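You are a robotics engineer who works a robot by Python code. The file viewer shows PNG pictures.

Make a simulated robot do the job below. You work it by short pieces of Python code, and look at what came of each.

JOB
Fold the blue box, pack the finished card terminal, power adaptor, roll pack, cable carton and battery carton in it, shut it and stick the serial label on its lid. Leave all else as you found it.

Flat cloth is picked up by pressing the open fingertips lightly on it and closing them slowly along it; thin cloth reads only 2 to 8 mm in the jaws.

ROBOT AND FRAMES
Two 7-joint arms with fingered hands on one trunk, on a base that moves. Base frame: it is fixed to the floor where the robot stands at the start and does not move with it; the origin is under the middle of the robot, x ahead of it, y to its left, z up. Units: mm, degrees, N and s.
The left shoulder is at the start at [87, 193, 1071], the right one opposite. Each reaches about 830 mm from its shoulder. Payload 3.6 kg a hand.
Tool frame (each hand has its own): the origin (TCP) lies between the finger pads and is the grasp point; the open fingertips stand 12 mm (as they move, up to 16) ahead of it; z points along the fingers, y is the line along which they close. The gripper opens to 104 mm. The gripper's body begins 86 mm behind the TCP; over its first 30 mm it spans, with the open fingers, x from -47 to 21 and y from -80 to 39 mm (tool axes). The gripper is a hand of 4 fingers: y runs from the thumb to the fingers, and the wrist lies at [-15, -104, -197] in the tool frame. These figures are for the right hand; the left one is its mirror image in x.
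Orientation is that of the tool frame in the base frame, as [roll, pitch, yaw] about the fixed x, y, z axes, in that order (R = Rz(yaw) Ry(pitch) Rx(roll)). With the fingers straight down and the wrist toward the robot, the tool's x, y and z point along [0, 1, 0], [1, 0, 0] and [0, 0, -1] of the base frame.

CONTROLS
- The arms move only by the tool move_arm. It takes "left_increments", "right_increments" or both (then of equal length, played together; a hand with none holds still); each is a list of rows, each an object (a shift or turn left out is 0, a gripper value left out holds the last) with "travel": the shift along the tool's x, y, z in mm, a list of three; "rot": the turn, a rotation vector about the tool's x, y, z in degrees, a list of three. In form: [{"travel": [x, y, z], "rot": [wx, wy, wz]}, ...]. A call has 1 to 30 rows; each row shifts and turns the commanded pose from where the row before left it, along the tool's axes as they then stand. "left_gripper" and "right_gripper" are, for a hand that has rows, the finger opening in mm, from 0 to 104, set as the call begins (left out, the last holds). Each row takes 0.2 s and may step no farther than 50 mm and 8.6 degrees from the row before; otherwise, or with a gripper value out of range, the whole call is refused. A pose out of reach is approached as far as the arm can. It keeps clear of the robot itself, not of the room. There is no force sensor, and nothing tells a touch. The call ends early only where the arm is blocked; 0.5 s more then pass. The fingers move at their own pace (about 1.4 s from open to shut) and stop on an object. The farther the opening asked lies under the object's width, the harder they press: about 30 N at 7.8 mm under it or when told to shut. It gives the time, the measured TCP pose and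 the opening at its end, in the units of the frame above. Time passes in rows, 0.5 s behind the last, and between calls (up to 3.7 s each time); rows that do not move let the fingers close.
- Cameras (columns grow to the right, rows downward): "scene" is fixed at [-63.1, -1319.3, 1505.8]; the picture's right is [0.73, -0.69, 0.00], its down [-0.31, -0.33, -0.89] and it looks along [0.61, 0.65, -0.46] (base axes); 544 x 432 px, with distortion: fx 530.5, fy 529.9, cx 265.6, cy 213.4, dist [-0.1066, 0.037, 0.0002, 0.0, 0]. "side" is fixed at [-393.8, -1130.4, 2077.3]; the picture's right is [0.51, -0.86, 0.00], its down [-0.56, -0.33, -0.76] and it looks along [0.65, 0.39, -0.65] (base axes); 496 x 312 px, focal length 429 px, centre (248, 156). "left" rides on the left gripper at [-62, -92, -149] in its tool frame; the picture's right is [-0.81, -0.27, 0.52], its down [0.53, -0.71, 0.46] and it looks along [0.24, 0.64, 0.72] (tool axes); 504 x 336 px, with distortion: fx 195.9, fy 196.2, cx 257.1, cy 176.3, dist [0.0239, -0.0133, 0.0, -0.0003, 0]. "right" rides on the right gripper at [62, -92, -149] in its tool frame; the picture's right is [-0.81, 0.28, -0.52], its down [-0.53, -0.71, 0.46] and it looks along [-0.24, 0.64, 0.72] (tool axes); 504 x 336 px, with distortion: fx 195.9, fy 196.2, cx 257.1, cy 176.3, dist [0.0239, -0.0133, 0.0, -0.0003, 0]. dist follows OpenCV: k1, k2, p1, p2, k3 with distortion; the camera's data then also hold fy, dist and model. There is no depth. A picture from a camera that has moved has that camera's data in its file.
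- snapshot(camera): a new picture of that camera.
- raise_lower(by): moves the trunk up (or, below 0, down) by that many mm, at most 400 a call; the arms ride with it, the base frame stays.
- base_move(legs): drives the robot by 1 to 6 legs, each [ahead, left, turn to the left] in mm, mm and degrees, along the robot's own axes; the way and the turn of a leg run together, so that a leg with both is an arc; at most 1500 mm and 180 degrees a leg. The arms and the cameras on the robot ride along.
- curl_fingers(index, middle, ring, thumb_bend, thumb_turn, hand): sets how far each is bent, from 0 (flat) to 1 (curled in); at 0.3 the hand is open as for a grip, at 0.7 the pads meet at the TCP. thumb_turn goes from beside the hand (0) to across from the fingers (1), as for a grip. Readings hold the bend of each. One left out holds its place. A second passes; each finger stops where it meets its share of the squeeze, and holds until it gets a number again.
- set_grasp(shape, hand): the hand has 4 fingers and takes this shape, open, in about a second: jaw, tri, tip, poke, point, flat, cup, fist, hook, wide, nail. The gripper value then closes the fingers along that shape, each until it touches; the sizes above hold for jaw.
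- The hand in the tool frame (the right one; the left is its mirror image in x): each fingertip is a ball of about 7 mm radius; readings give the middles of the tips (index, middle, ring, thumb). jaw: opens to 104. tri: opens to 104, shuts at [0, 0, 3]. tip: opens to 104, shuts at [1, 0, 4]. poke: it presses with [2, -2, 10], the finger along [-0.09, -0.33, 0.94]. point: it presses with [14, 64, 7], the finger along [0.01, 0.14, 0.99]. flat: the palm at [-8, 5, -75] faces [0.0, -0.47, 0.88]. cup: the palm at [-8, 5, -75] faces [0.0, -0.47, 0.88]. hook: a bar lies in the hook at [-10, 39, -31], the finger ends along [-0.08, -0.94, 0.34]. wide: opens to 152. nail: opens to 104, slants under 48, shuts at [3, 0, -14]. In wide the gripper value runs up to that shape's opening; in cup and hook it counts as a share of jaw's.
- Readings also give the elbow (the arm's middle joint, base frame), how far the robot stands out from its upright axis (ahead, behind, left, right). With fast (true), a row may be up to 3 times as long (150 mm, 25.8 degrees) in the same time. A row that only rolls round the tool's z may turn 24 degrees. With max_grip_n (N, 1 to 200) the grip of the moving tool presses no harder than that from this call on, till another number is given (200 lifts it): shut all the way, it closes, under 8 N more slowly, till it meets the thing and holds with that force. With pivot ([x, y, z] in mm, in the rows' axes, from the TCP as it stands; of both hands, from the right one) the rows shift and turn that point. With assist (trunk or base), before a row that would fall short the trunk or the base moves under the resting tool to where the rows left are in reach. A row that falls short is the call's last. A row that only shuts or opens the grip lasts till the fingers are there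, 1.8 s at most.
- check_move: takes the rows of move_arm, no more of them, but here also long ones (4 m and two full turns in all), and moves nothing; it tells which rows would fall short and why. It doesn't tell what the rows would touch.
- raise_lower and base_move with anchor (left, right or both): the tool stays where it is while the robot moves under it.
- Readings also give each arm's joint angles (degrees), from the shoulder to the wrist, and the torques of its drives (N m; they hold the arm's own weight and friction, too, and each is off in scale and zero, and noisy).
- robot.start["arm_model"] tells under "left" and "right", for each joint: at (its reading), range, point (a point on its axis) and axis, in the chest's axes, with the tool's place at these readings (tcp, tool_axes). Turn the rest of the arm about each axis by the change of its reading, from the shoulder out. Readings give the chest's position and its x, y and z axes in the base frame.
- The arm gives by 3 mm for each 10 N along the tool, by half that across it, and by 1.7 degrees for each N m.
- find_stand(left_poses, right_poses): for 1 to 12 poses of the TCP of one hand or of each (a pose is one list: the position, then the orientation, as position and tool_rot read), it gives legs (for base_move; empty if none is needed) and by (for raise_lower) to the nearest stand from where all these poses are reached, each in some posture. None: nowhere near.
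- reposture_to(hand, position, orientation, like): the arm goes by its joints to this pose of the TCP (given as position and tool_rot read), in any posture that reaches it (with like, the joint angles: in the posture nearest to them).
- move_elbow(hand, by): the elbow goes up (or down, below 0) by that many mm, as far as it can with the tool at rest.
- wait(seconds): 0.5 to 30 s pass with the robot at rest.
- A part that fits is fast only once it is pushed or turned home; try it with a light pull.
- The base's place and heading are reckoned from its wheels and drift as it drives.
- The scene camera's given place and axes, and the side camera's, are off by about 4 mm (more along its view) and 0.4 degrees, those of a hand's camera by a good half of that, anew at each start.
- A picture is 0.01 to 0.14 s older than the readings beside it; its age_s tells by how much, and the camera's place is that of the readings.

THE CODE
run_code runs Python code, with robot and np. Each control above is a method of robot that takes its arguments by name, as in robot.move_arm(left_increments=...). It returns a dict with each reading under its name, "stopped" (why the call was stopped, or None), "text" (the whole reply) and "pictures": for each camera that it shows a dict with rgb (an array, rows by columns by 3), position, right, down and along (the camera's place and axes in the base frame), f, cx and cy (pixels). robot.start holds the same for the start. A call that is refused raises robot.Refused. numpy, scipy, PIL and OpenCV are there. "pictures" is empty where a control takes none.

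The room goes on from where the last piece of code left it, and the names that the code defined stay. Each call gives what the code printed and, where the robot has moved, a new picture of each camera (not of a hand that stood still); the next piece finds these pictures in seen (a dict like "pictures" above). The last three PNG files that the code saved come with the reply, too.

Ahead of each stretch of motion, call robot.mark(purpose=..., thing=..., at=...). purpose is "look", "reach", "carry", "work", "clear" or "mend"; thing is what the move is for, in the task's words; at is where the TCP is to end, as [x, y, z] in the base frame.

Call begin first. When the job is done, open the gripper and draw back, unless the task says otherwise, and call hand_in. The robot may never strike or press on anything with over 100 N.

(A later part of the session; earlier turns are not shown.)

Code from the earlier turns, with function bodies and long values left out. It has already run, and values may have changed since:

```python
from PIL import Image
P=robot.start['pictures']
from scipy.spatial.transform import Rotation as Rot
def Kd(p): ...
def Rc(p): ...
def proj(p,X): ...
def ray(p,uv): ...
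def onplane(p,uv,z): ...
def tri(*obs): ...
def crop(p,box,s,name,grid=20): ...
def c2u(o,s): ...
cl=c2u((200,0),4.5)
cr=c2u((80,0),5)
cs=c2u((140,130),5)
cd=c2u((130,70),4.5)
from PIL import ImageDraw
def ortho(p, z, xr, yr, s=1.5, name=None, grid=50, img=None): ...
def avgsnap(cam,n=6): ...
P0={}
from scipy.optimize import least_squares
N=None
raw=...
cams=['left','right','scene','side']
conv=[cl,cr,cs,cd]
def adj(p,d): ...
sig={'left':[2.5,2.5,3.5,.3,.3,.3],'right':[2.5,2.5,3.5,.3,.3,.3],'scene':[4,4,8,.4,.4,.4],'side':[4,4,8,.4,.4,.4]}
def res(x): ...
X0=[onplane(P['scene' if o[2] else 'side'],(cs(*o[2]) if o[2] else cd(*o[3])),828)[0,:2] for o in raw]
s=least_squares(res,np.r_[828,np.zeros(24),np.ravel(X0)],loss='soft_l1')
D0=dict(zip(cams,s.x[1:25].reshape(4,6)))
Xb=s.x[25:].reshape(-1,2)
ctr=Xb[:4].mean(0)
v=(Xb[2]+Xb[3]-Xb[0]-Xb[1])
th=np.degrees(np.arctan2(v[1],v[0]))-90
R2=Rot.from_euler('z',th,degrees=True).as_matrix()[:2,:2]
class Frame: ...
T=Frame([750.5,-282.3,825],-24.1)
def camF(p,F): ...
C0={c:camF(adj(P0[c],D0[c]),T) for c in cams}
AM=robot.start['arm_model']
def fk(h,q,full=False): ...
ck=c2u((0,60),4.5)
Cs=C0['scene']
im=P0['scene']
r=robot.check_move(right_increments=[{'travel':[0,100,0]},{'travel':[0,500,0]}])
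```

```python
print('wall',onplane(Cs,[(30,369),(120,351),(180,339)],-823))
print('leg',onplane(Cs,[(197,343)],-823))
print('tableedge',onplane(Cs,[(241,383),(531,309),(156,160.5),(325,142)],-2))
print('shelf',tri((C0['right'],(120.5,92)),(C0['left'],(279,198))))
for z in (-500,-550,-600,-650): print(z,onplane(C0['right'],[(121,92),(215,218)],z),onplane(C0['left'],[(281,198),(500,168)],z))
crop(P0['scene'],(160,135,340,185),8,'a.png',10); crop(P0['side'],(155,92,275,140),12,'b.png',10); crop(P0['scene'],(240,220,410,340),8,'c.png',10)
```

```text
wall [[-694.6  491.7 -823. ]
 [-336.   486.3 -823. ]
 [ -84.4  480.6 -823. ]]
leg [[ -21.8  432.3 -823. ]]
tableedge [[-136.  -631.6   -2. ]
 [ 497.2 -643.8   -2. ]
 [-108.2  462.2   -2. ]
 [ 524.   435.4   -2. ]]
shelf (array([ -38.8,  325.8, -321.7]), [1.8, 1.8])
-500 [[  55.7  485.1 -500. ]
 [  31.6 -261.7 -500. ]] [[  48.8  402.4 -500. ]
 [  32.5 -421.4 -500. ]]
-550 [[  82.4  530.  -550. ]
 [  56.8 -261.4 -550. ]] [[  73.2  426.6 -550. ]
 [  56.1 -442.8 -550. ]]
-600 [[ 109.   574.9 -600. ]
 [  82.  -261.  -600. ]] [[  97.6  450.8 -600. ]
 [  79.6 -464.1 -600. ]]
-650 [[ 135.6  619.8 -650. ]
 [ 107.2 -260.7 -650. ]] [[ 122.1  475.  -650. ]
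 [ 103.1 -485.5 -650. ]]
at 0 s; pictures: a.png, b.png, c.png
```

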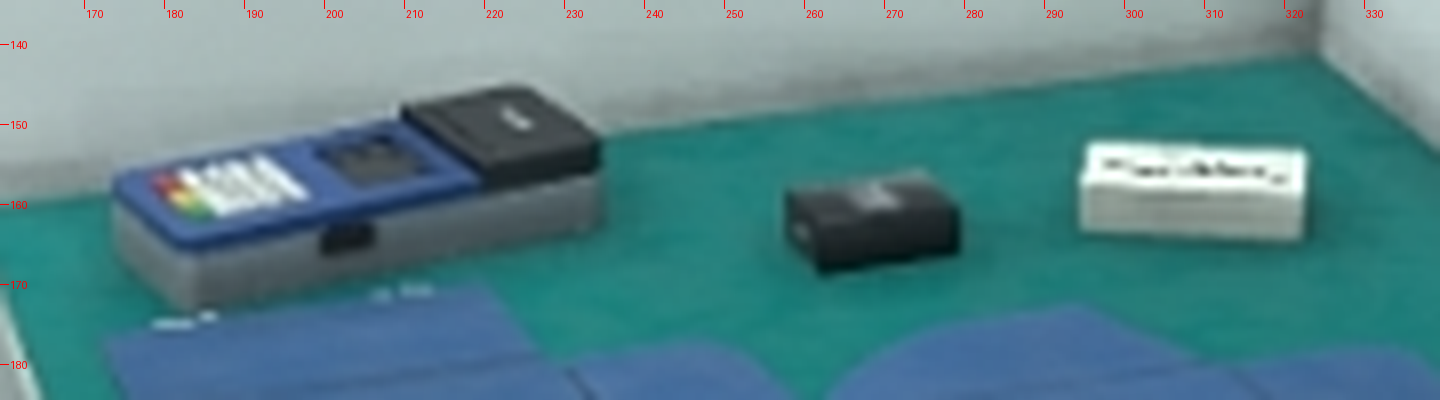

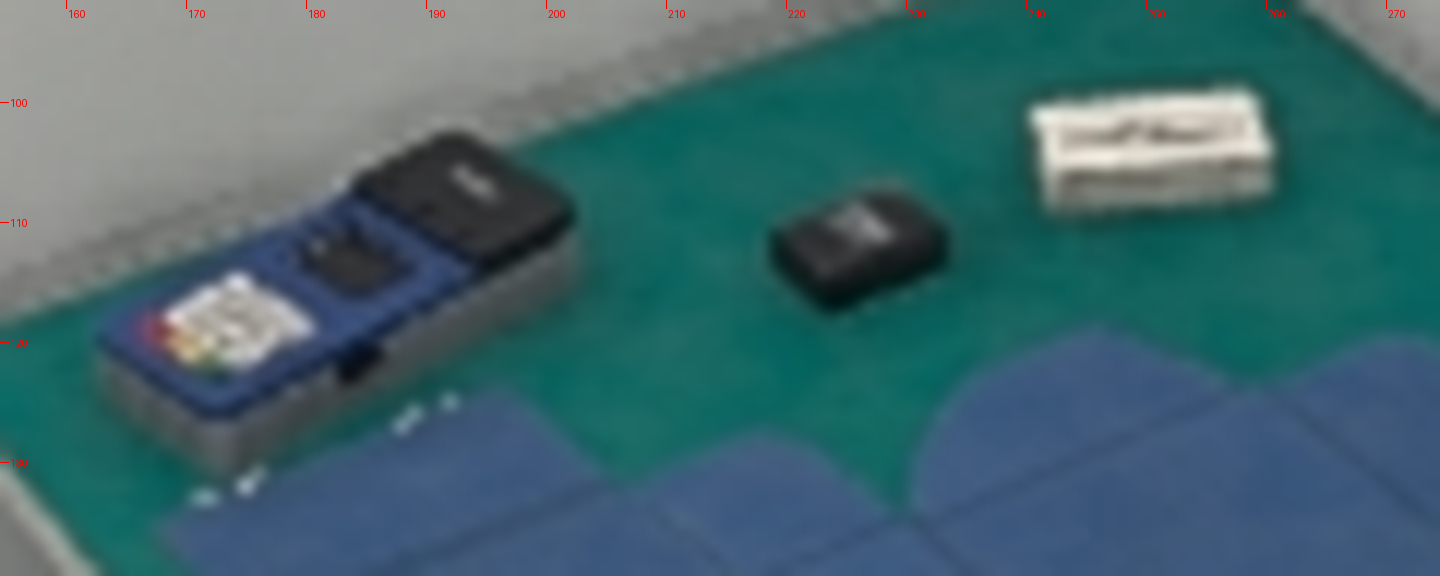

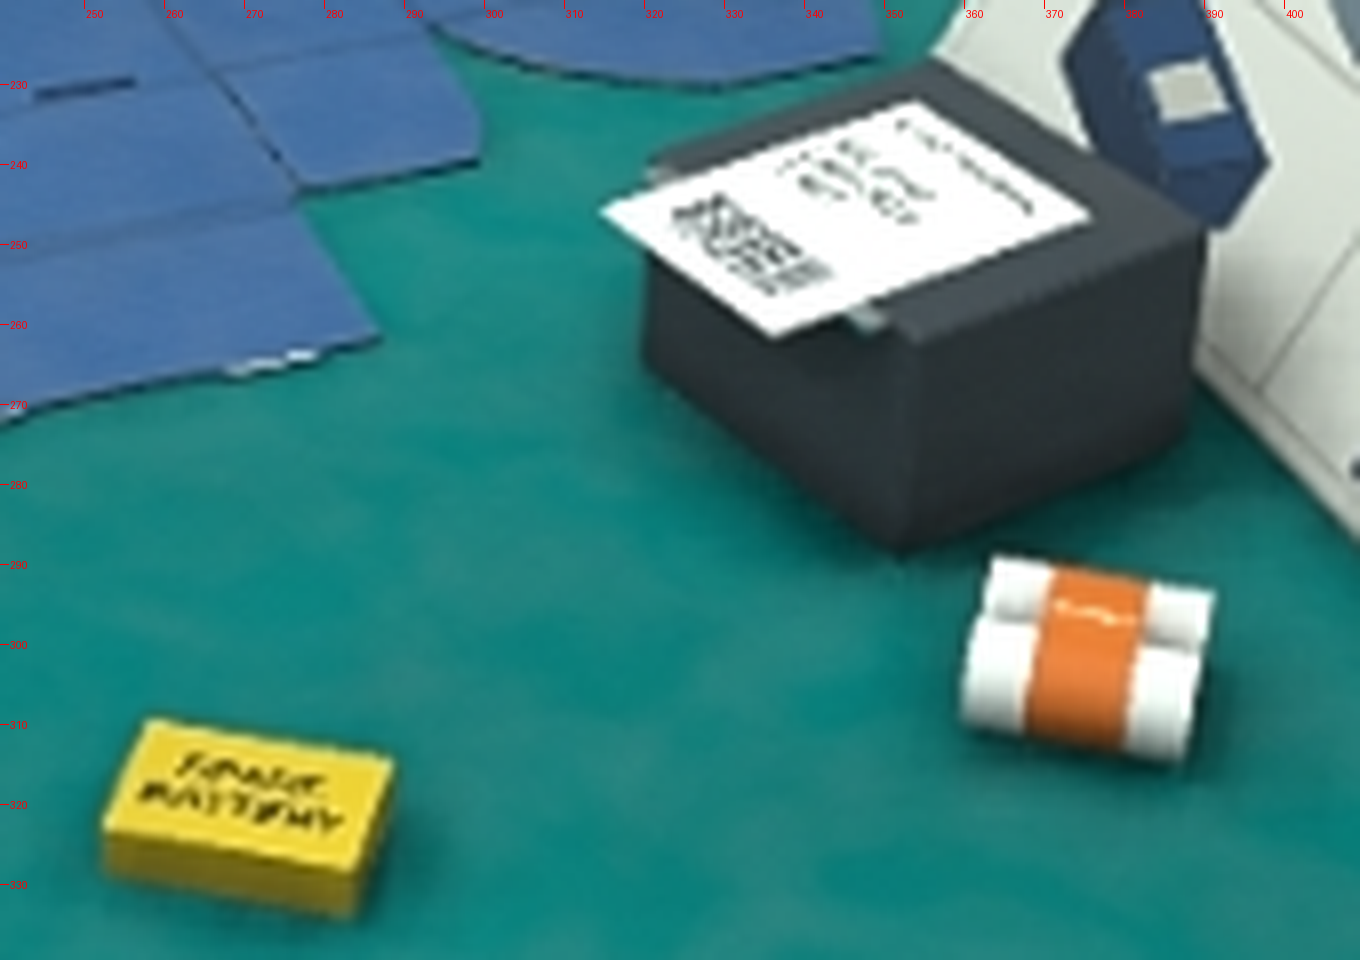

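```python
LIM=np.array(AM['left']['range'])
def Rz(a): return Rot.from_euler('z',a,degrees=True).as_matrix()
def Ry(a): return Rot.from_euler('y',a,degrees=True).as_matrix()
def Rx(a): return Rot.from_euler('x',a,degrees=True).as_matrix()
RD=np.array([[0,1,0],[1,0,0],[0,0,-1.]]).T
def ori(yaw=0,pitch=0,roll=0):
    "yaw: heading of tool y; pitch: fingers swing forward from straight down; roll: about the heading"
    return Rz(yaw)@Rx(roll)@Ry(-pitch)@RD
Z0={}
for h in AM:
    p,R,pts,ax=fk(h,np.zeros(7),True); u,s_,vt=np.linalg.svd(R); Z0[h]=(p,u@vt,pts,ax)
def rod(a,t):
    K=np.array([[0,-a[2],a[1]],[a[2],0,-a[0]],[-a[1],a[0],0]]); return np.eye(3)+np.sin(t)*K+(1-np.cos(t))*K@K
def fk2(h,q):
    p0,R0,P_,A_=Z0[h]; R=np.eye(3); t=np.zeros(3); pts=np.zeros((7,3)); axs=np.zeros((7,3))
    for i in range(7):
        pts[i]=R@P_[i]+t; axs[i]=R@A_[i]; Ri=rod(A_[i],np.radians(q[i])); t=R@(P_[i]-Ri@P_[i])+t; R=R@Ri
    return R@p0+t,R@R0,pts,axs
def ik(h,p,R,q0,it=60,null=0.0):
    q=np.array(q0,float); mid=LIM.mean(1); half=(LIM[:,1]-LIM[:,0])/2
    for k in range(it):
        pc,Rq,pts,ax=fk2(h,q)
        e=np.r_[(p-pc)/300,Rot.from_matrix(R@Rq.T).as_rotvec()]
        if np.linalg.norm(e)<2e-4 and (null==0 or k>8): break
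        J=np.r_[np.cross(ax,pc-pts).T/300,ax.T]
        Ji=J.T@np.linalg.inv(J@J.T+1e-4*np.eye(6))
        dq=Ji@e
        if null and k<=8: dq+=(np.eye(7)-Ji@J)@(-null*((q-mid)/half)**5)
        dq=np.degrees(dq); m=np.abs(dq).max()
        if m>20: dq*=20/m
        q=np.clip(q+dq,LIM[:,0],LIM[:,1])
    return q,np.linalg.norm(e)
rng=np.random.default_rng(0)
def sols(h,p,R,n=25):
    out=[]
    for i in range(n):
        q0=np.r_[rng.uniform(-20,90),rng.uniform(0,80),rng.uniform(-30,80),rng.uniform(50,120),rng.uniform(-140,140),rng.uniform(-90,90),rng.uniform(-140,140)]
        q,e=ik(h,p,R,q0,null=.1)
        if e<1e-3: out.append(q)
    return out
def margin(q): return np.minimum(q-LIM[:,0],LIM[:,1]-q).min()
TIPF=np.array([0,106,-19.])
poses={'Lpress0':('left',[-18,40,9],ori(0),None),'Lpress1':('left',[-98,-30,9],ori(0),None),'Lpress2':('left',[-98,-30,9],ori(-45),None),
'Rback':('right',[60,-180,9],ori(80,18),TIPF),'Rback2':('right',[-10,-180,60],ori(80,18),TIPF),'Rfront':('right',[-225,-170,-12],ori(70,18),TIPF),'Rside':('right',[-145,-260,-12],ori(60,18),TIPF),'Rpinch':('right',[-80,-199,35],ori(90),None),
'Lback':('left',[20,115,40],ori(-80,5),TIPF),'Lpinch':('left',[-80,59,35],ori(-90),None)}
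for bx,(cx_,cz,cp) in [(-500,(45,1200,20)),(-500,(10,1310,5)),(-440,(10,1310,5))]:
    print(bx,cz)
    Rch=Ry(cp); pch=np.array([bx+cx_,-70,cz-825])
    for k,(h,p,R,tip) in poses.items():
        p=np.array(p,float)-(R@tip if tip is not None else 0)
        S=sols(h,Rch.T@(p-pch),Rch.T@R,14); S.sort(key=lambda q:-margin(q))
        print(' ',k,[(np.round(q).astype(int).tolist(),np.round(Rch@fk2(h,q)[2][3]+pch).astype(int).tolist()) for q in S[:2]])
```

```text
-500 1200
  Lpress0 [([44, 31, -42, 118, 13, -87, 49], [-303, 266, 124]), ([29, 5, -17, 118, -3, -90, 18], [-359, 143, 65])]
  Lpress1 [([17, -3, -28, 128, -20, -93, 20], [-426, 93, 56]), ([21, 4, -33, 128, -16, -95, 28], [-405, 127, 56])]
  Lpress2 [([23, 5, -17, 126, 21, -92, -19], [-395, 141, 58]), ([23, 6, -18, 126, 22, -91, -18], [-392, 147, 59])]
  Rback [([73, 43, -72, 55, -46, 61, 83], [-235, -457, 228]), ([74, 44, -74, 55, -44, 60, 82], [-233, -458, 231])]
  Rback2 [([60, 59, -57, 86, -57, 56, 99], [-307, -517, 239]), ([58, 58, -54, 86, -59, 57, 99], [-309, -515, 233])]
  Rfront [([-23, 61, -4, 122, -74, 33, 96], [-519, -535, 237]), ([-21, 35, 11, 122, -92, 61, 101], [-579, -446, 158])]
  Rside [([-19, 69, -2, 109, -50, 32, 84], [-487, -553, 261]), ([-8, 28, 23, 109, -92, 74, 101], [-540, -421, 118])]
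  Rpinch [([53, 47, -40, 109, 84, -77, -48], [-293, -476, 189]), ([50, 44, -36, 109, 82, -80, -49], [-297, -467, 176])]
  Lback [([53, 47, -24, 75, -88, 83, 104], [-294, 341, 195]), ([51, 44, -20, 75, 88, -86, -76], [-293, 333, 185])]
  Lpinch [([73, 56, -68, 109, -86, 60, 132], [-272, 365, 256]), ([52, 46, -38, 109, 83, -78, -49], [-295, 333, 184])]
-500 1310
  Lpress0 [([11, -3, -9, 95, -8, -65, 9], [-407, 100, 177]), ([11, -8, -4, 95, -10, -64, 4], [-410, 75, 179])]
  Lpress1 [([28, 26, -64, 106, -2, -76, 67], [-345, 237, 219]), ([21, 22, -55, 106, -5, -76, 59], [-373, 219, 201])]
  Lpress2 [([26, 32, -53, 103, 31, -53, 8], [-355, 268, 231]), ([27, 32, -54, 103, 31, -53, 9], [-353, 270, 233])]
  Rback []
  Rback2 [([35, 32, -28, 53, -81, 73, 83], [-312, -416, 260]), ([34, 31, -26, 53, 97, -74, -97], [-313, -413, 257])]
  Rfront [([-12, 50, -28, 94, -65, 36, 77], [-508, -494, 276]), ([-1, 59, -49, 94, -44, 27, 64], [-469, -518, 302])]
  Rside [([8, 61, -52, 80, -25, 33, 56], [-442, -525, 314]), ([-10, 33, 3, 80, -83, 60, 82], [-512, -433, 224])]
  Rpinch [([48, 44, -66, 86, -88, 57, 115], [-296, -459, 312]), ([37, 39, -48, 86, -98, 67, 115], [-316, -440, 276])]
  Lback [([55, 38, -62, 38, -65, 69, 78], [-262, 294, 324]), ([46, 31, -27, 38, 85, -79, -100], [-269, 272, 295])]
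  Lpinch [([53, 45, -74, 86, -84, 53, 115], [-287, 323, 328]), ([65, 46, -93, 86, 107, -43, -68], [-265, 327, 364])]
-440 1310
  Lpress0 [([8, 18, -30, 107, -3, -69, 36], [-368, 208, 185]), ([10, 21, -33, 107, -2, -69, 40], [-359, 221, 190])]
  Lpress1 [([0, 14, -40, 115, -18, -75, 44], [-416, 178, 175]), ([17, 27, -61, 115, -10, -80, 66], [-336, 242, 203])]
  Lpress2 [([-2, 13, -24, 113, 21, -66, -19], [-419, 183, 176]), ([0, 17, -27, 113, 22, -65, -14], [-409, 202, 180])]
  Rback [([44, 17, -3, 22, -107, 80, 64], [-200, -355, 269]), ([46, 23, -32, 22, 102, -74, -116], [-200, -368, 276])]
  Rback2 [([43, 53, -71, 73, -44, 49, 77], [-274, -495, 323]), ([52, 54, -86, 73, -33, 45, 71], [-258, -498, 343])]
  Rfront [([-5, 65, -57, 99, -22, 21, 40], [-420, -534, 327]), ([-2, 65, -60, 99, -17, 20, 37], [-415, -535, 329])]
  Rside [([-6, 65, -46, 87, -18, 30, 45], [-418, -536, 330]), ([2, 67, -57, 87, -7, 29, 37], [-403, -541, 339])]
  Rpinch [([21, 39, -35, 101, 73, -72, -61], [-317, -446, 247]), ([83, 49, -123, 101, 116, -24, -66], [-194, -481, 422])]
  Lback [([54, 54, -79, 64, -52, 54, 82], [-250, 357, 351]), ([46, 52, -63, 64, -63, 59, 86], [-262, 353, 331])]
  Lpinch [([25, 42, -41, 101, 76, -68, -60], [-308, 319, 261]), ([18, 35, -28, 101, 69, -77, -63], [-326, 289, 232])]
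at 0 s; pictures: none, as the robot has not moved
```

```python
LAST=robot.start
def st(r,full=False):
    global LAST
    LAST=r
    print('t',r['clock'],'stopped:',r['stopped'])
    for h in ('left','right'):
        print(' ',h,'T',T.l(r[h+'_position']),'q',np.round(r[h+'_joint angles']).astype(int).tolist(),'elb',np.round(T.l(r[h+'_elbow'])),'open',r[h+'_opening'])
    if full: print(r['text'])
robot.mark(purpose='reach',thing='blue box',at=[round(v) for v in T.w([-18,40,120])])
r=robot.raise_lower(by=130); st(r); print(r['chest position'],r['chest axes'],r['stands out'])
goal=T.w([-470,-60,0])[:2]; print(goal)
```

```text
t 2.1 stopped: None
  left T [-331.7   61.3  382.4] q [140, 7, -79, 93, -102, 100, -97] elb [-566.  279.  510.] open 103.7
  right T [-281.1 -287.4  316.1] q [28, 72, 43, 118, 81, -104, 16] elb [-517. -468.  300.] open 103.5
[46.0, -0.1, 1207.6] [[0.9017, 0.0, -0.4323], [0.0, 1.0, 0.0001], [0.4323, 0.0, 0.9017]] [549.0, 260.0, 261.0, 562.0]
[ 297.  -145.2]
at 2 s; pictures: scene, right, left, side
```

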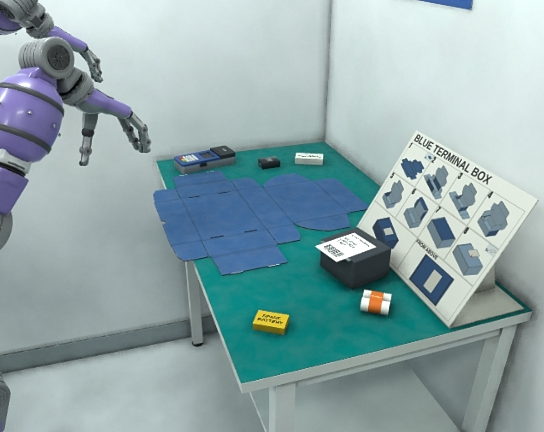

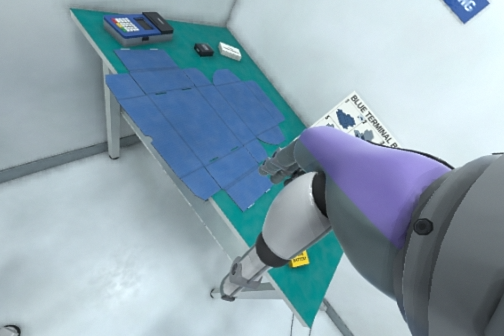

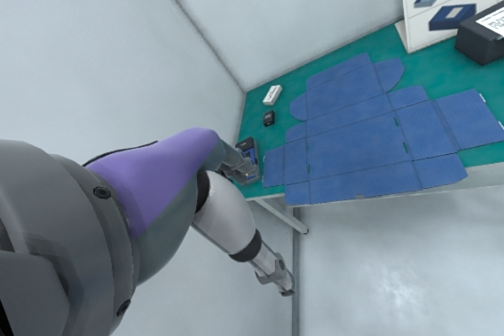

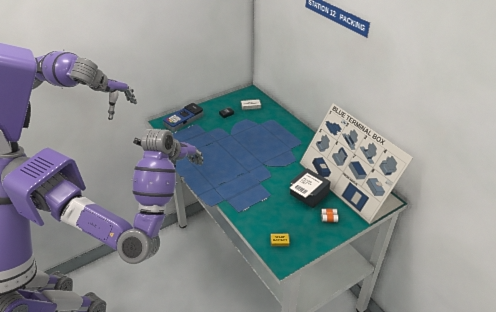

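```python
P1={c:seen[c] for c in seen}
def leg_to(goal,head):
    x,y,h=LAST['robot x, y, heading']; d=Rz(-h)[:2,:2]@(np.array(goal)-[x,y]); th=head-h
    v=Rz(-th/2)[:2,:2]@d/np.sinc(np.radians(th/2)/np.pi)
    return [float(v[0]),float(v[1]),float(th)]
leg=leg_to(goal,-24.1); print(leg)
r=robot.base_move(legs=[leg]); st(r); print(r['robot x, y, heading'],r['chest position'],r['stands out'])
```

```text
[322.23847791885476, -80.39451815840337, -24.200000000000003]
t 4.7 stopped: None
  left T [  -0.2 -154.4  383.6] q [140, 7, -78, 93, -102, 100, -97] elb [-126.  139.  507.] open 103.7
  right T [ -98.3 -492.1  318.1] q [28, 72, 44, 119, 81, -104, 16] elb [-384. -559.  301.] open 103.5
[291.0, -147.9, -23.9] [334.7, -165.5, 1207.1] [549.0, 260.0, 261.0, 562.0]
at 5 s; pictures: scene, right, left, side
```

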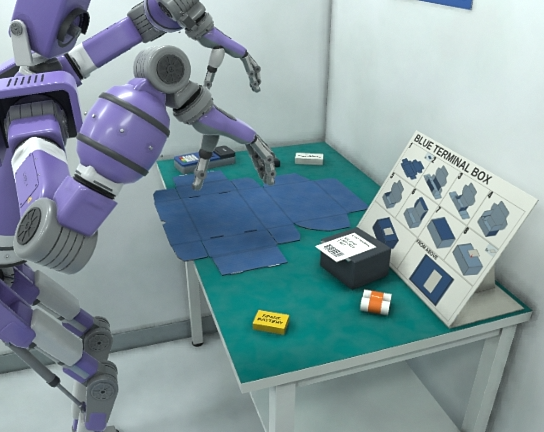

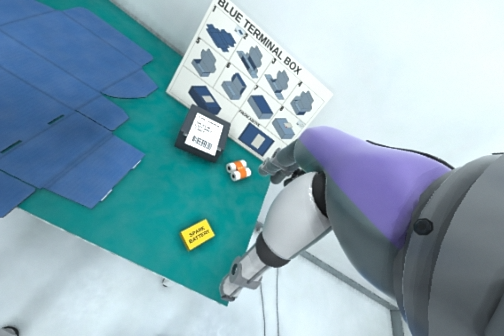

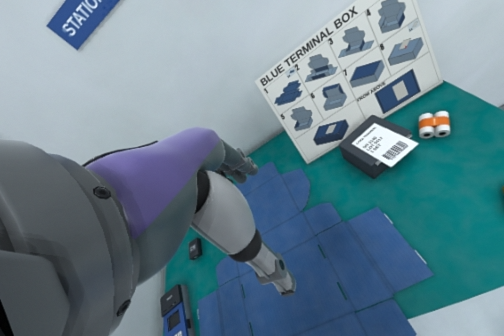

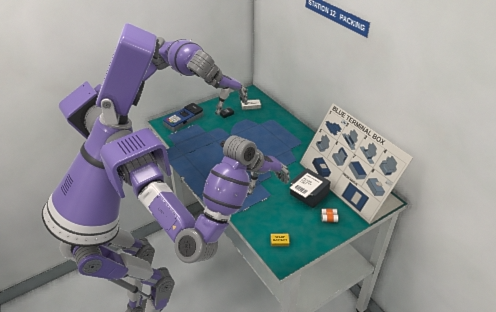

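```python
P2={c:seen[c] for c in seen}
DH={'left':D0['left'].copy(),'right':D0['right'].copy()}
def cam(c,p=None):
    p=seen[c] if p is None else p
    if c in('scene','side'):
        q=dict(C0[c]); q['rgb']=p['rgb']; return q
    return camF(adj(p,DH[c]),T)
ortho(cam('left'),0,(-200,450),(-620,430),1.4,'a.png',grid=25)
ortho(cam('right'),0,(-200,450),(-660,130),1.8,'b.png',grid=25)
crop(seen['left'],(240,0,480,190),6,'c.png')
```

```text
at 5 s; pictures: a.png, b.png, c.png
```

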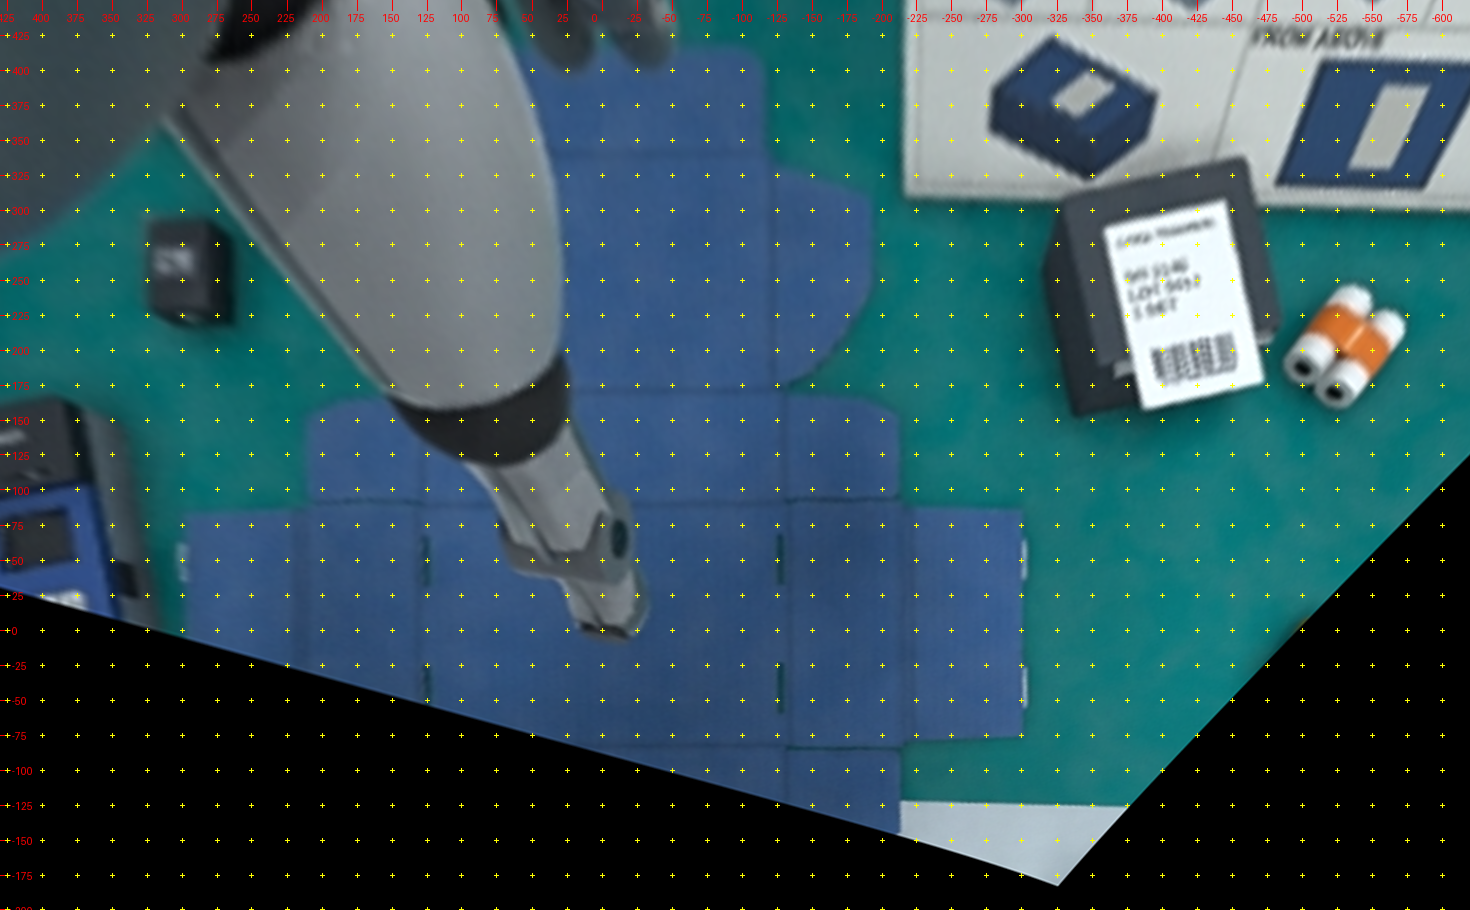

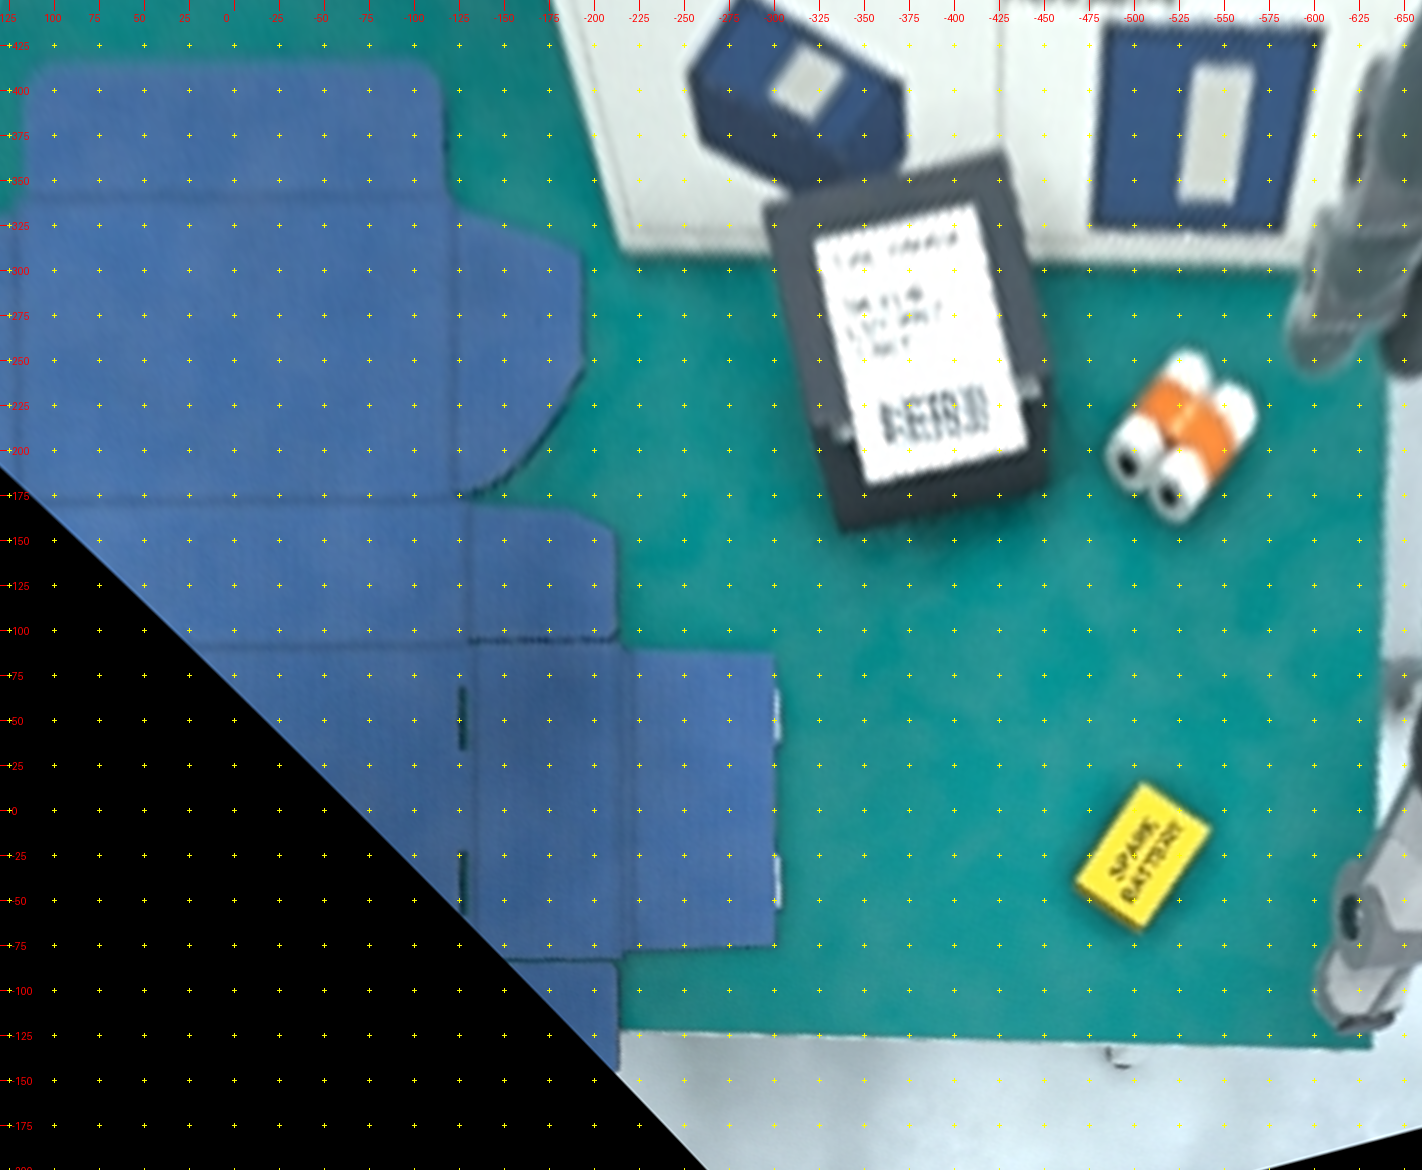

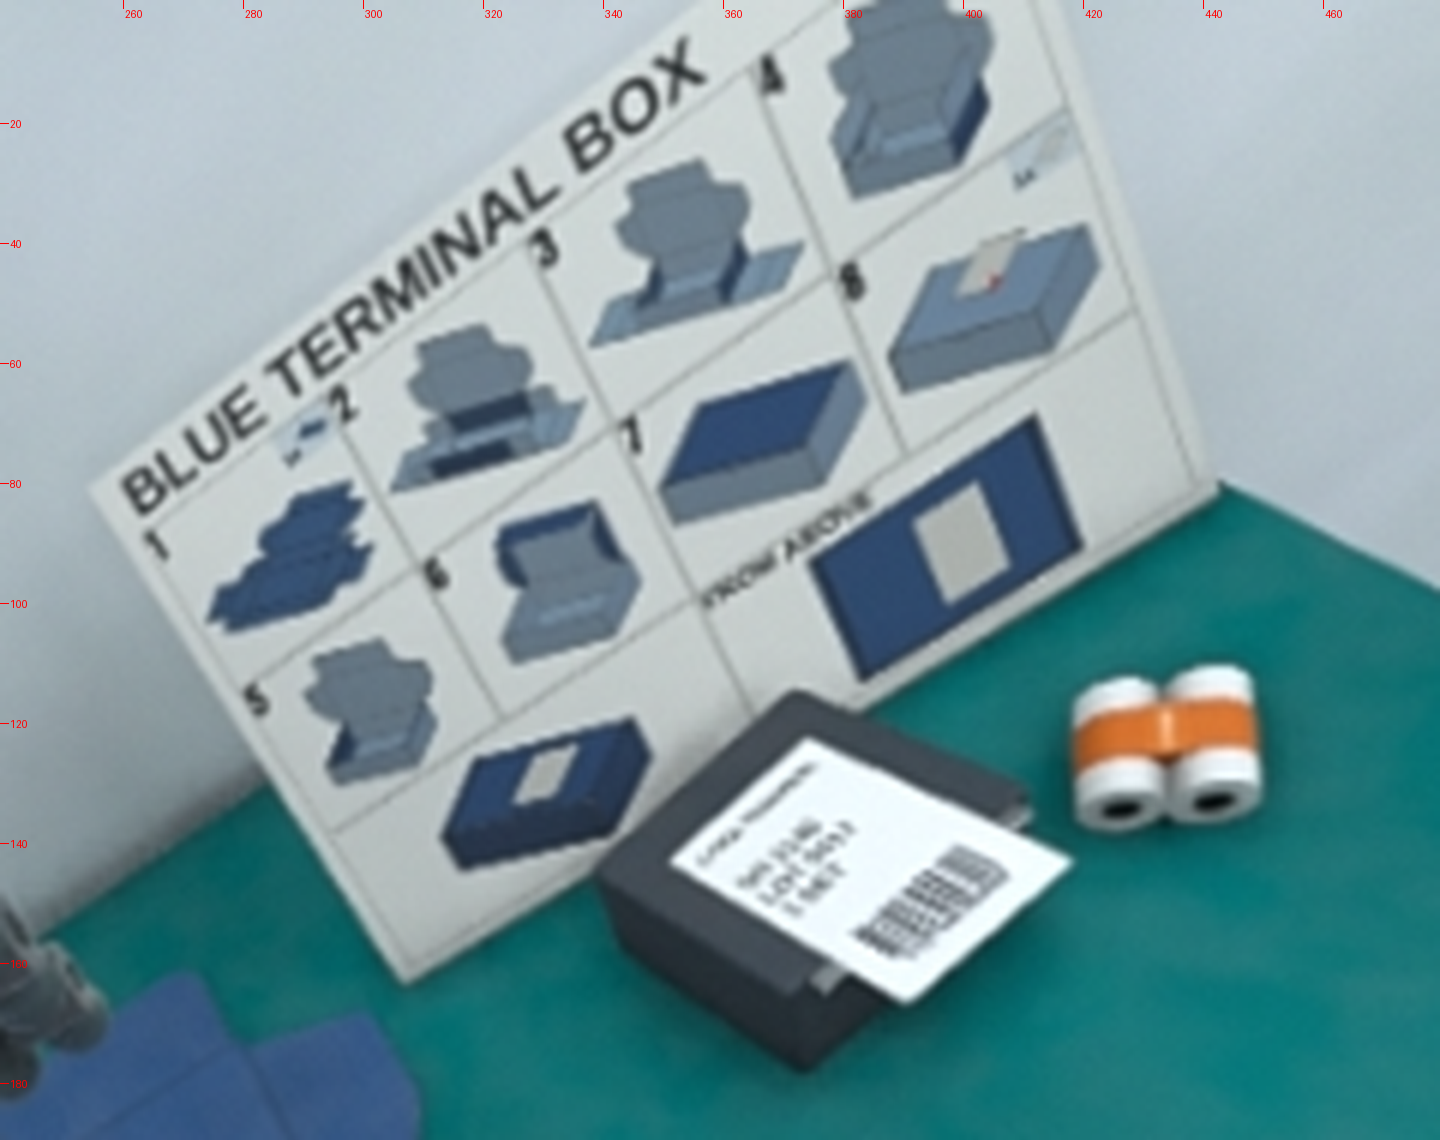

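```python
T=Frame(T.w([4.5,-1.3,0]),-24.1)
from scipy.spatial.transform import Slerp
from scipy.interpolate import PchipInterpolator, CubicSpline
def meas(h,r=None):
    r=r or LAST
    return T.l(r[h+'_position']), T.R.T@Rot.from_euler('xyz',r[h+'_tool_rot'],degrees=True).as_matrix()
CMD={}
def sync(h):
    p,R=meas(h); CMD[h]=(T.w(p),T.R@R)
def cmd(h): return T.l(CMD[h][0]),T.R.T@CMD[h][1]
def tips(h,r=None):
    r=r or LAST; p,R=meas(h,r); return p+np.array(r[h+'_fingertips'])@R.T
def ang(Ra,Rb): return np.degrees(np.linalg.norm(Rot.from_matrix(Ra.T@Rb).as_rotvec()))
def path(h,keys,step=35,astep=7,n=None,tip=(0,0,0),start=None,smooth=True):
    "keys: (point,R) for the tool point tip, in T; gives TCP poses"
    tip=np.array(tip,float); p0,R0=start or cmd(h)
    K=[(p0+R0@tip,R0)]+[(np.array(p,float),R) for p,R in keys]
    d=[max(np.linalg.norm(K[i+1][0]-K[i][0])/step,np.linalg.norm((K[i+1][0]-K[i+1][1]@tip)-(K[i][0]-K[i][1]@tip))/max(step,42),ang(K[i][1],K[i+1][1])/astep,1e-3) for i in range(len(K)-1)]
    s=np.r_[0,np.cumsum(d)]; n=n or max(1,int(np.ceil(s[-1]*1.08)))
    t=np.linspace(0,s[-1],n+1)[1:]; PP=np.array([k[0] for k in K])
    pp=PchipInterpolator(s,PP)(t) if smooth and len(K)>2 else np.array([np.interp(t,s,PP[:,j]) for j in range(3)]).T
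    RR=Slerp(s,Rot.from_matrix([k[1] for k in K]))(np.clip(t,0,s[-1])).as_matrix()
    return [(p-R@tip,R) for p,R in zip(pp,RR)]
def rows(h,poses):
    p,R=cmd(h); out=[]
    for q,S in poses:
        out.append({'travel':[float(v) for v in R.T@(q-p)],'rot':[float(v) for v in np.degrees(Rot.from_matrix(R.T@S).as_rotvec())]}); p,R=q,S
    return out
def pad(L,Rr):
    if L and Rr:
        n=max(len(L),len(Rr)); L=L+[L[-1]]*(n-len(L)); Rr=Rr+[Rr[-1]]*(n-len(Rr))
    return L,Rr
def chk(L=None,R=None):
    L,R=pad(L,R); kw={}
    def thin(x): return x if len(x)<=30 else [x[i] for i in np.unique(np.round(np.linspace(0,len(x)-1,30)).astype(int))]
    if L: kw['left_increments']=rows('left',thin(L))
    if R: kw['right_increments']=rows('right',thin(R))
    print('check:',' | '.join(l for l in robot.check_move(**kw)['text'].split('\n') if 'fingertips' not in l))
def go(L=None,R=None,lg=None,rg=None,quiet=False,**kw0):
    L,R=pad(L,R); n=len(L or R)
    for i in range(0,n,30):
        kw=dict(kw0)
        if L: kw['left_increments']=rows('left',L[i:i+30])
        if R: kw['right_increments']=rows('right',R[i:i+30])
        if lg is not None and i==0: kw['left_gripper']=lg
        if rg is not None and i==0: kw['right_gripper']=rg
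        r=robot.move_arm(**kw)
        for h,X in (('left',L),('right',R)):
            if X: p,S=X[i:i+30][-1]; CMD[h]=(T.w(p),T.R@S)
        global LAST; LAST=r
        if r['stopped']: print('STOPPED',r['stopped']); break
    if not quiet: rep()
    return r
def rep():
    r=LAST; print('t',r['clock'],'stopped:',r['stopped'])
    for h in ('left','right'):
        p,R=meas(h); pc,Rcm=cmd(h)
        print(' ',h,'T',p,'err',p-pc,'%.1f'%ang(R,Rcm),'q',np.round(r[h+'_joint angles']).astype(int).tolist(),'elb',np.round(T.l(r[h+'_elbow'])),'open',r[h+'_opening'])
        print('     tips',np.round(tips(h),1).tolist())
def mark(purpose,thing,p): robot.mark(purpose=purpose,thing=thing,at=[round(float(v),1) for v in T.w(p)])
def chest(r=None):
    r=r or LAST; return T.l(r['chest position']),T.R.T@np.array(r['chest axes']).T
def solsT(h,p,R,n=20):
    pc,Rch=chest(); S=sols(h,Rch.T@(np.array(p)-pc),Rch.T@R,n); S.sort(key=lambda q:-margin(q))
    return [(np.round(q).astype(int).tolist(),np.round(Rch@fk2(h,q)[2][3]+pc).astype(int).tolist()) for q in S]
def wpose(p,R): return [float(v) for v in T.w(p)],[float(v) for v in Rot.from_matrix(T.R@R).as_euler('xyz',degrees=True)]
# box model
def mir(poly): return [(x,-y) for x,y in poly]
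earF=[(-89,130),(-89,210),(-150,210),(-161,186),(-165,130)]; earB=[(-x,y) for x,y in earF]
dust=[(168,121),(178,145),(205,172),(243,193),(303,193),(330,121)]
PAN={'base':(None,None,None,[(-87,-132),(-87,132),(87,132),(87,-132)]),
'F':('base',(-87,0),(0,1),[(-87,-130),(-87,130),(-167,130),(-167,-130)]),
'B':('base',(87,0),(0,-1),[(87,-130),(87,130),(166,130),(166,-130)]),
'lid':('B',(166,0),(0,-1),[(166,-121),(166,121),(335,121),(335,-121)]),
'tuck':('lid',(335,0),(0,-1),[(335,-117),(335,117),(398,116),(411,103),(411,-103),(398,-116)])}
for s_,m in (('L',1),('R',-1)):
    f=(lambda P_:P_) if m>0 else mir
    PAN['eF'+s_]=('F',(0,130*m),(m,0),f(earF)); PAN['eB'+s_]=('B',(0,130*m),(m,0),f(earB))
    PAN['d'+s_]=('lid',(0,121*m),(m,0),f(dust))
    PAN['S'+s_]=('base',(0,132*m),(m,0),f([(-87,132),(87,132),(87,213),(-87,213)]))
    PAN['p'+s_]=('S'+s_,(0,213*m),(m,0),f([(-84,213),(84,213),(84,220),(-84,220)]))
    PAN['I'+s_]=('p'+s_,(0,220*m),(m,0),f([(-84,220),(84,220),(81,298),(-81,298)]))
def panels(S):
    "S: dict with x,y,z,yaw,tilt,roll and fold angles"
    X={'base':(Rz(S.get('yaw',0))@Ry(-S.get('tilt',0))@Rx(S.get('roll',0)),np.array([S.get('x',0),S.get('y',0),S.get('z',0.)]))}
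    def get(k):
        if k not in X:
            par,p,a,_=PAN[k]; R,t=get(par); p=np.array([*p,0.]); Ri=rod(np.array([*a,0.]),np.radians(S.get(k,0)))
            X[k]=(R@Ri,R@(p-Ri@p)+t)
        return X[k]
    for k in PAN: get(k)
    return X
def bpt(S,k,x,y,z=0): R,t=panels(S)[k]; return R@np.array([x,y,z],float)+t
def over(c,S,name=None,box=None,s=None,extra=None,p=None,draw=True,gamma=1):
    q=cam(c,p); H_,W_=q['rgb'].shape[:2]; box=box or (0,0,W_,H_); s=s or min(1400/(box[2]-box[0]),1000/(box[3]-box[1]))
    rgb=q['rgb'] if gamma==1 else (255*(q['rgb']/255.)**gamma).astype(np.uint8)
    im=Image.fromarray(rgb).crop(box); im=im.resize((int(im.width*s),int(im.height*s)),Image.LANCZOS); d=ImageDraw.Draw(im)
    def line(A,B,col):
        uv=proj(q,np.linspace(A,B,12)); ok=uv[:,0]>-9000; uv=(uv+.5-box[:2])*s
        for i in range(11):
            if ok[i] and ok[i+1]: d.line([*uv[i],*uv[i+1]],fill=col)
    if S is not None and draw:
        X=panels(S)
        for k in PAN:
            R,t=X[k]; V=np.array([[*v,0] for v in PAN[k][3]])@R.T+t
            for i in range(len(V)): line(V[i-1],V[i],(255,255,0))
    for A,B in extra or []: line(np.array(A,float),np.array(B,float),(255,80,80))
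    g=20 if box[2]-box[0]>150 else 10
    for u in range((box[0]//g+1)*g,box[2],g): x=(u-box[0]+.5)*s; d.line([x,0,x,8],fill=(255,0,0)); d.text((x+2,8),str(u),fill=(255,0,0))
    for v in range((box[1]//g+1)*g,box[3],g): y=(v-box[1]+.5)*s; d.line([0,y,8,y],fill=(255,0,0)); d.text((10,y-5),str(v),fill=(255,0,0))
    if name: im.save(name)
    return im
sync('left'); sync('right')
print(solsT('left',[-18,35,70],ori(0))[:8])
print(solsT('left',[-98,-35,9],ori(0))[:5])
print(solsT('left',[-98,20,9],ori(-60))[:5])
over('left',{},'a.png')
pc,Rch=chest(); q0=np.array(LAST['left_joint angles']); q1=np.array([35,25,-35,115,10,-80,35])
for t in np.linspace(0,1,9):
    p,R,pts,_=fk2('left',q0+(q1-q0)*t); print(np.round(Rch@p+pc),np.round(Rch@pts[3]+pc),np.round(Rch@pts[5]+pc))
```

```text
[([60, 35, -49, 127, 20, -97, 58], [-246, 290, 162]), ([71, 41, -62, 127, 25, -93, 68], [-223, 314, 205]), ([80, 43, -72, 127, 29, -90, 75], [-208, 325, 238]), ([56, 31, -44, 127, 17, -99, 53], [-256, 275, 144]), ([54, 30, -42, 127, 16, -100, 51], [-260, 269, 138]), ([36, -3, -15, 127, -10, -102, 10], [-330, 104, 73]), ([36, -3, -15, 127, -10, -102, 10], [-330, 104, 73]), ([37, -1, -16, 127, -8, -102, 13], [-326, 117, 73])]
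[([18, -6, -30, 130, -25, -91, 19], [-431, 86, 64]), ([18, -5, -31, 130, -24, -91, 20], [-429, 89, 63]), ([18, -5, -31, 130, -24, -91, 20], [-430, 88, 63]), ([21, -1, -34, 130, -22, -93, 25], [-415, 112, 61]), ([39, 19, -52, 130, -7, -101, 53], [-324, 213, 85])]
[([29, 23, -17, 126, 43, -87, -25], [-368, 243, 85]), ([27, 14, -11, 126, 39, -93, -32], [-379, 202, 70]), ([85, 57, -91, 126, 50, -43, 18], [-247, 377, 275]), ([25, -3, -1, 126, -151, 103, 133], [-388, 116, 62]), ([-54, 136, 40, 126, 25, -24, 62], [-177, 335, 393])]
[  -5. -155.  385.] [-131.  140.  509.] [-110. -139.  582.]
[ -70. -248.  352.] [-109.  153.  444.] [ -80. -120.  536.]
[-112. -298.  398.] [-102.  166.  375.] [-58. -99. 484.]
[ -81. -292.  466.] [-111.  179.  307.] [-43. -75. 428.]
[  13. -237.  479.] [-135.  193.  244.] [-38. -49. 369.]
[ 111. -157.  398.] [-173.  206.  187.] [-43. -22. 309.]
[148. -77. 243.] [-222.  220.  142.] [-59.   7. 251.]
[ 92. -12.  70.] [-280.  234.  109.] [-87.  36. 196.]
[-44.  35. -59.] [-342.  247.   91.] [-125.   65.  148.]
at 5 s; pictures: a.png
```

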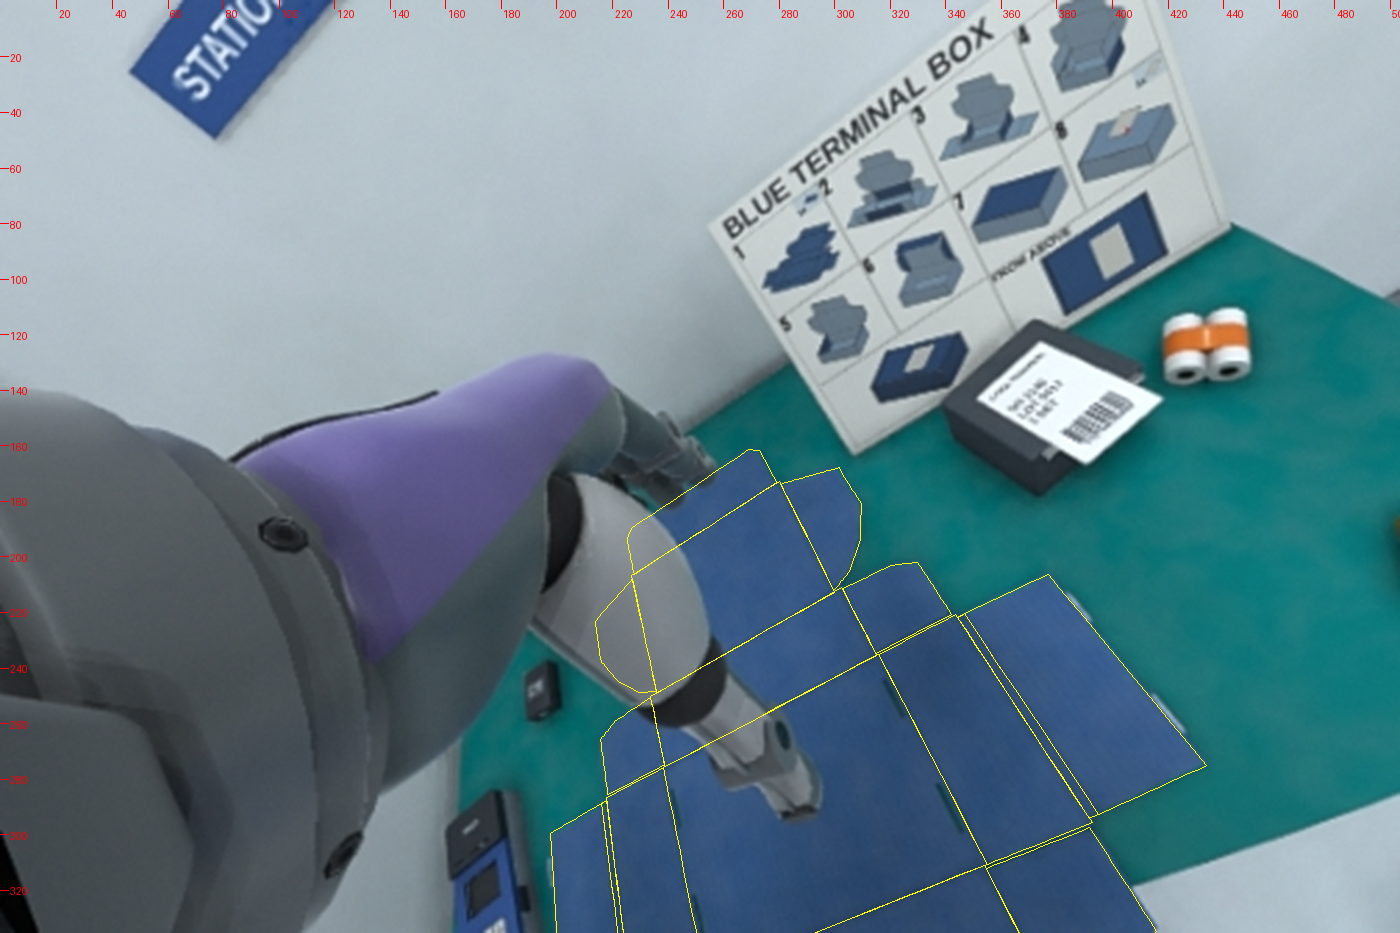

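```python
mark('reach','blue box',[-18,35,50])
p,o=wpose([-18,35,50],ori(0))
r=robot.reposture_to(hand='left',position=p,orientation=o,like=[55,33,-48,125,17,-94,55]); LAST=r; sync('left'); rep()
```

```text
t 9.2 stopped: None
  left T [-16.9  34.7  49.9] err [0. 0. 0.] 0.0 q [54, 32, -45, 126, 15, -96, 53] elb [-264.  280.  138.] open 103.8
     tips [[40.5, 28.1, 47.0], [42.7, 45.7, 46.0], [43.3, 62.3, 50.7], [-76.7, 34.4, 47.9]]
  right T [-102.7 -490.8  318.4] err [0.1 0.  0.3] 0.0 q [28, 72, 44, 119, 81, -104, 16] elb [-388. -558.  301.] open 103.5
     tips [[-45.0, -484.5, 315.4], [-43.3, -502.2, 314.4], [-44.0, -518.6, 318.8], [-161.2, -490.7, 316.5]]
at 9 s; pictures: scene, left, side
```

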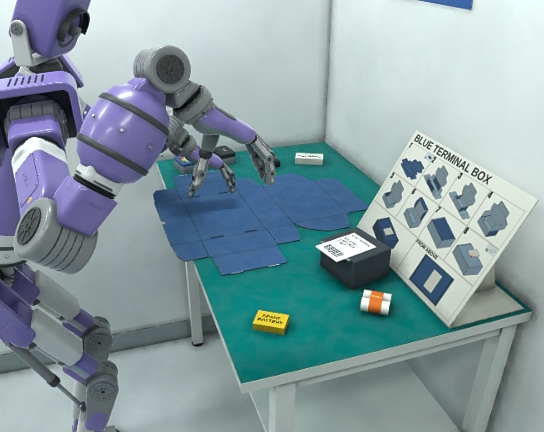

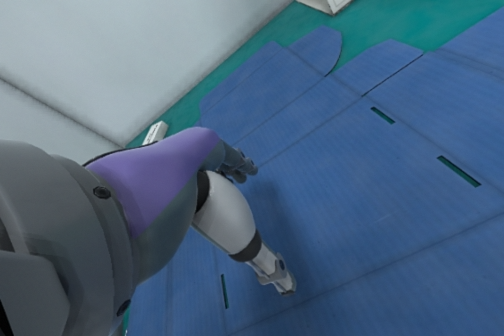

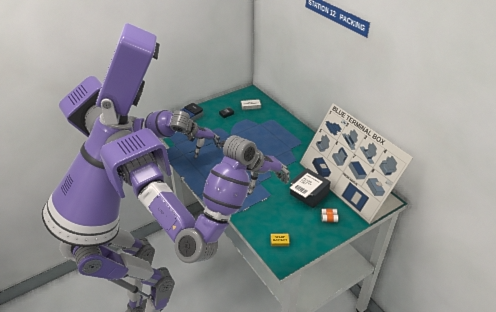

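```python
P3={c:seen[c] for c in seen}
over('left',{},'a.png')
ortho(cam('left'),0,(-150,200),(-250,200),3,'b.png',grid=25)
```

```text
at 9 s; pictures: a.png, b.png
```

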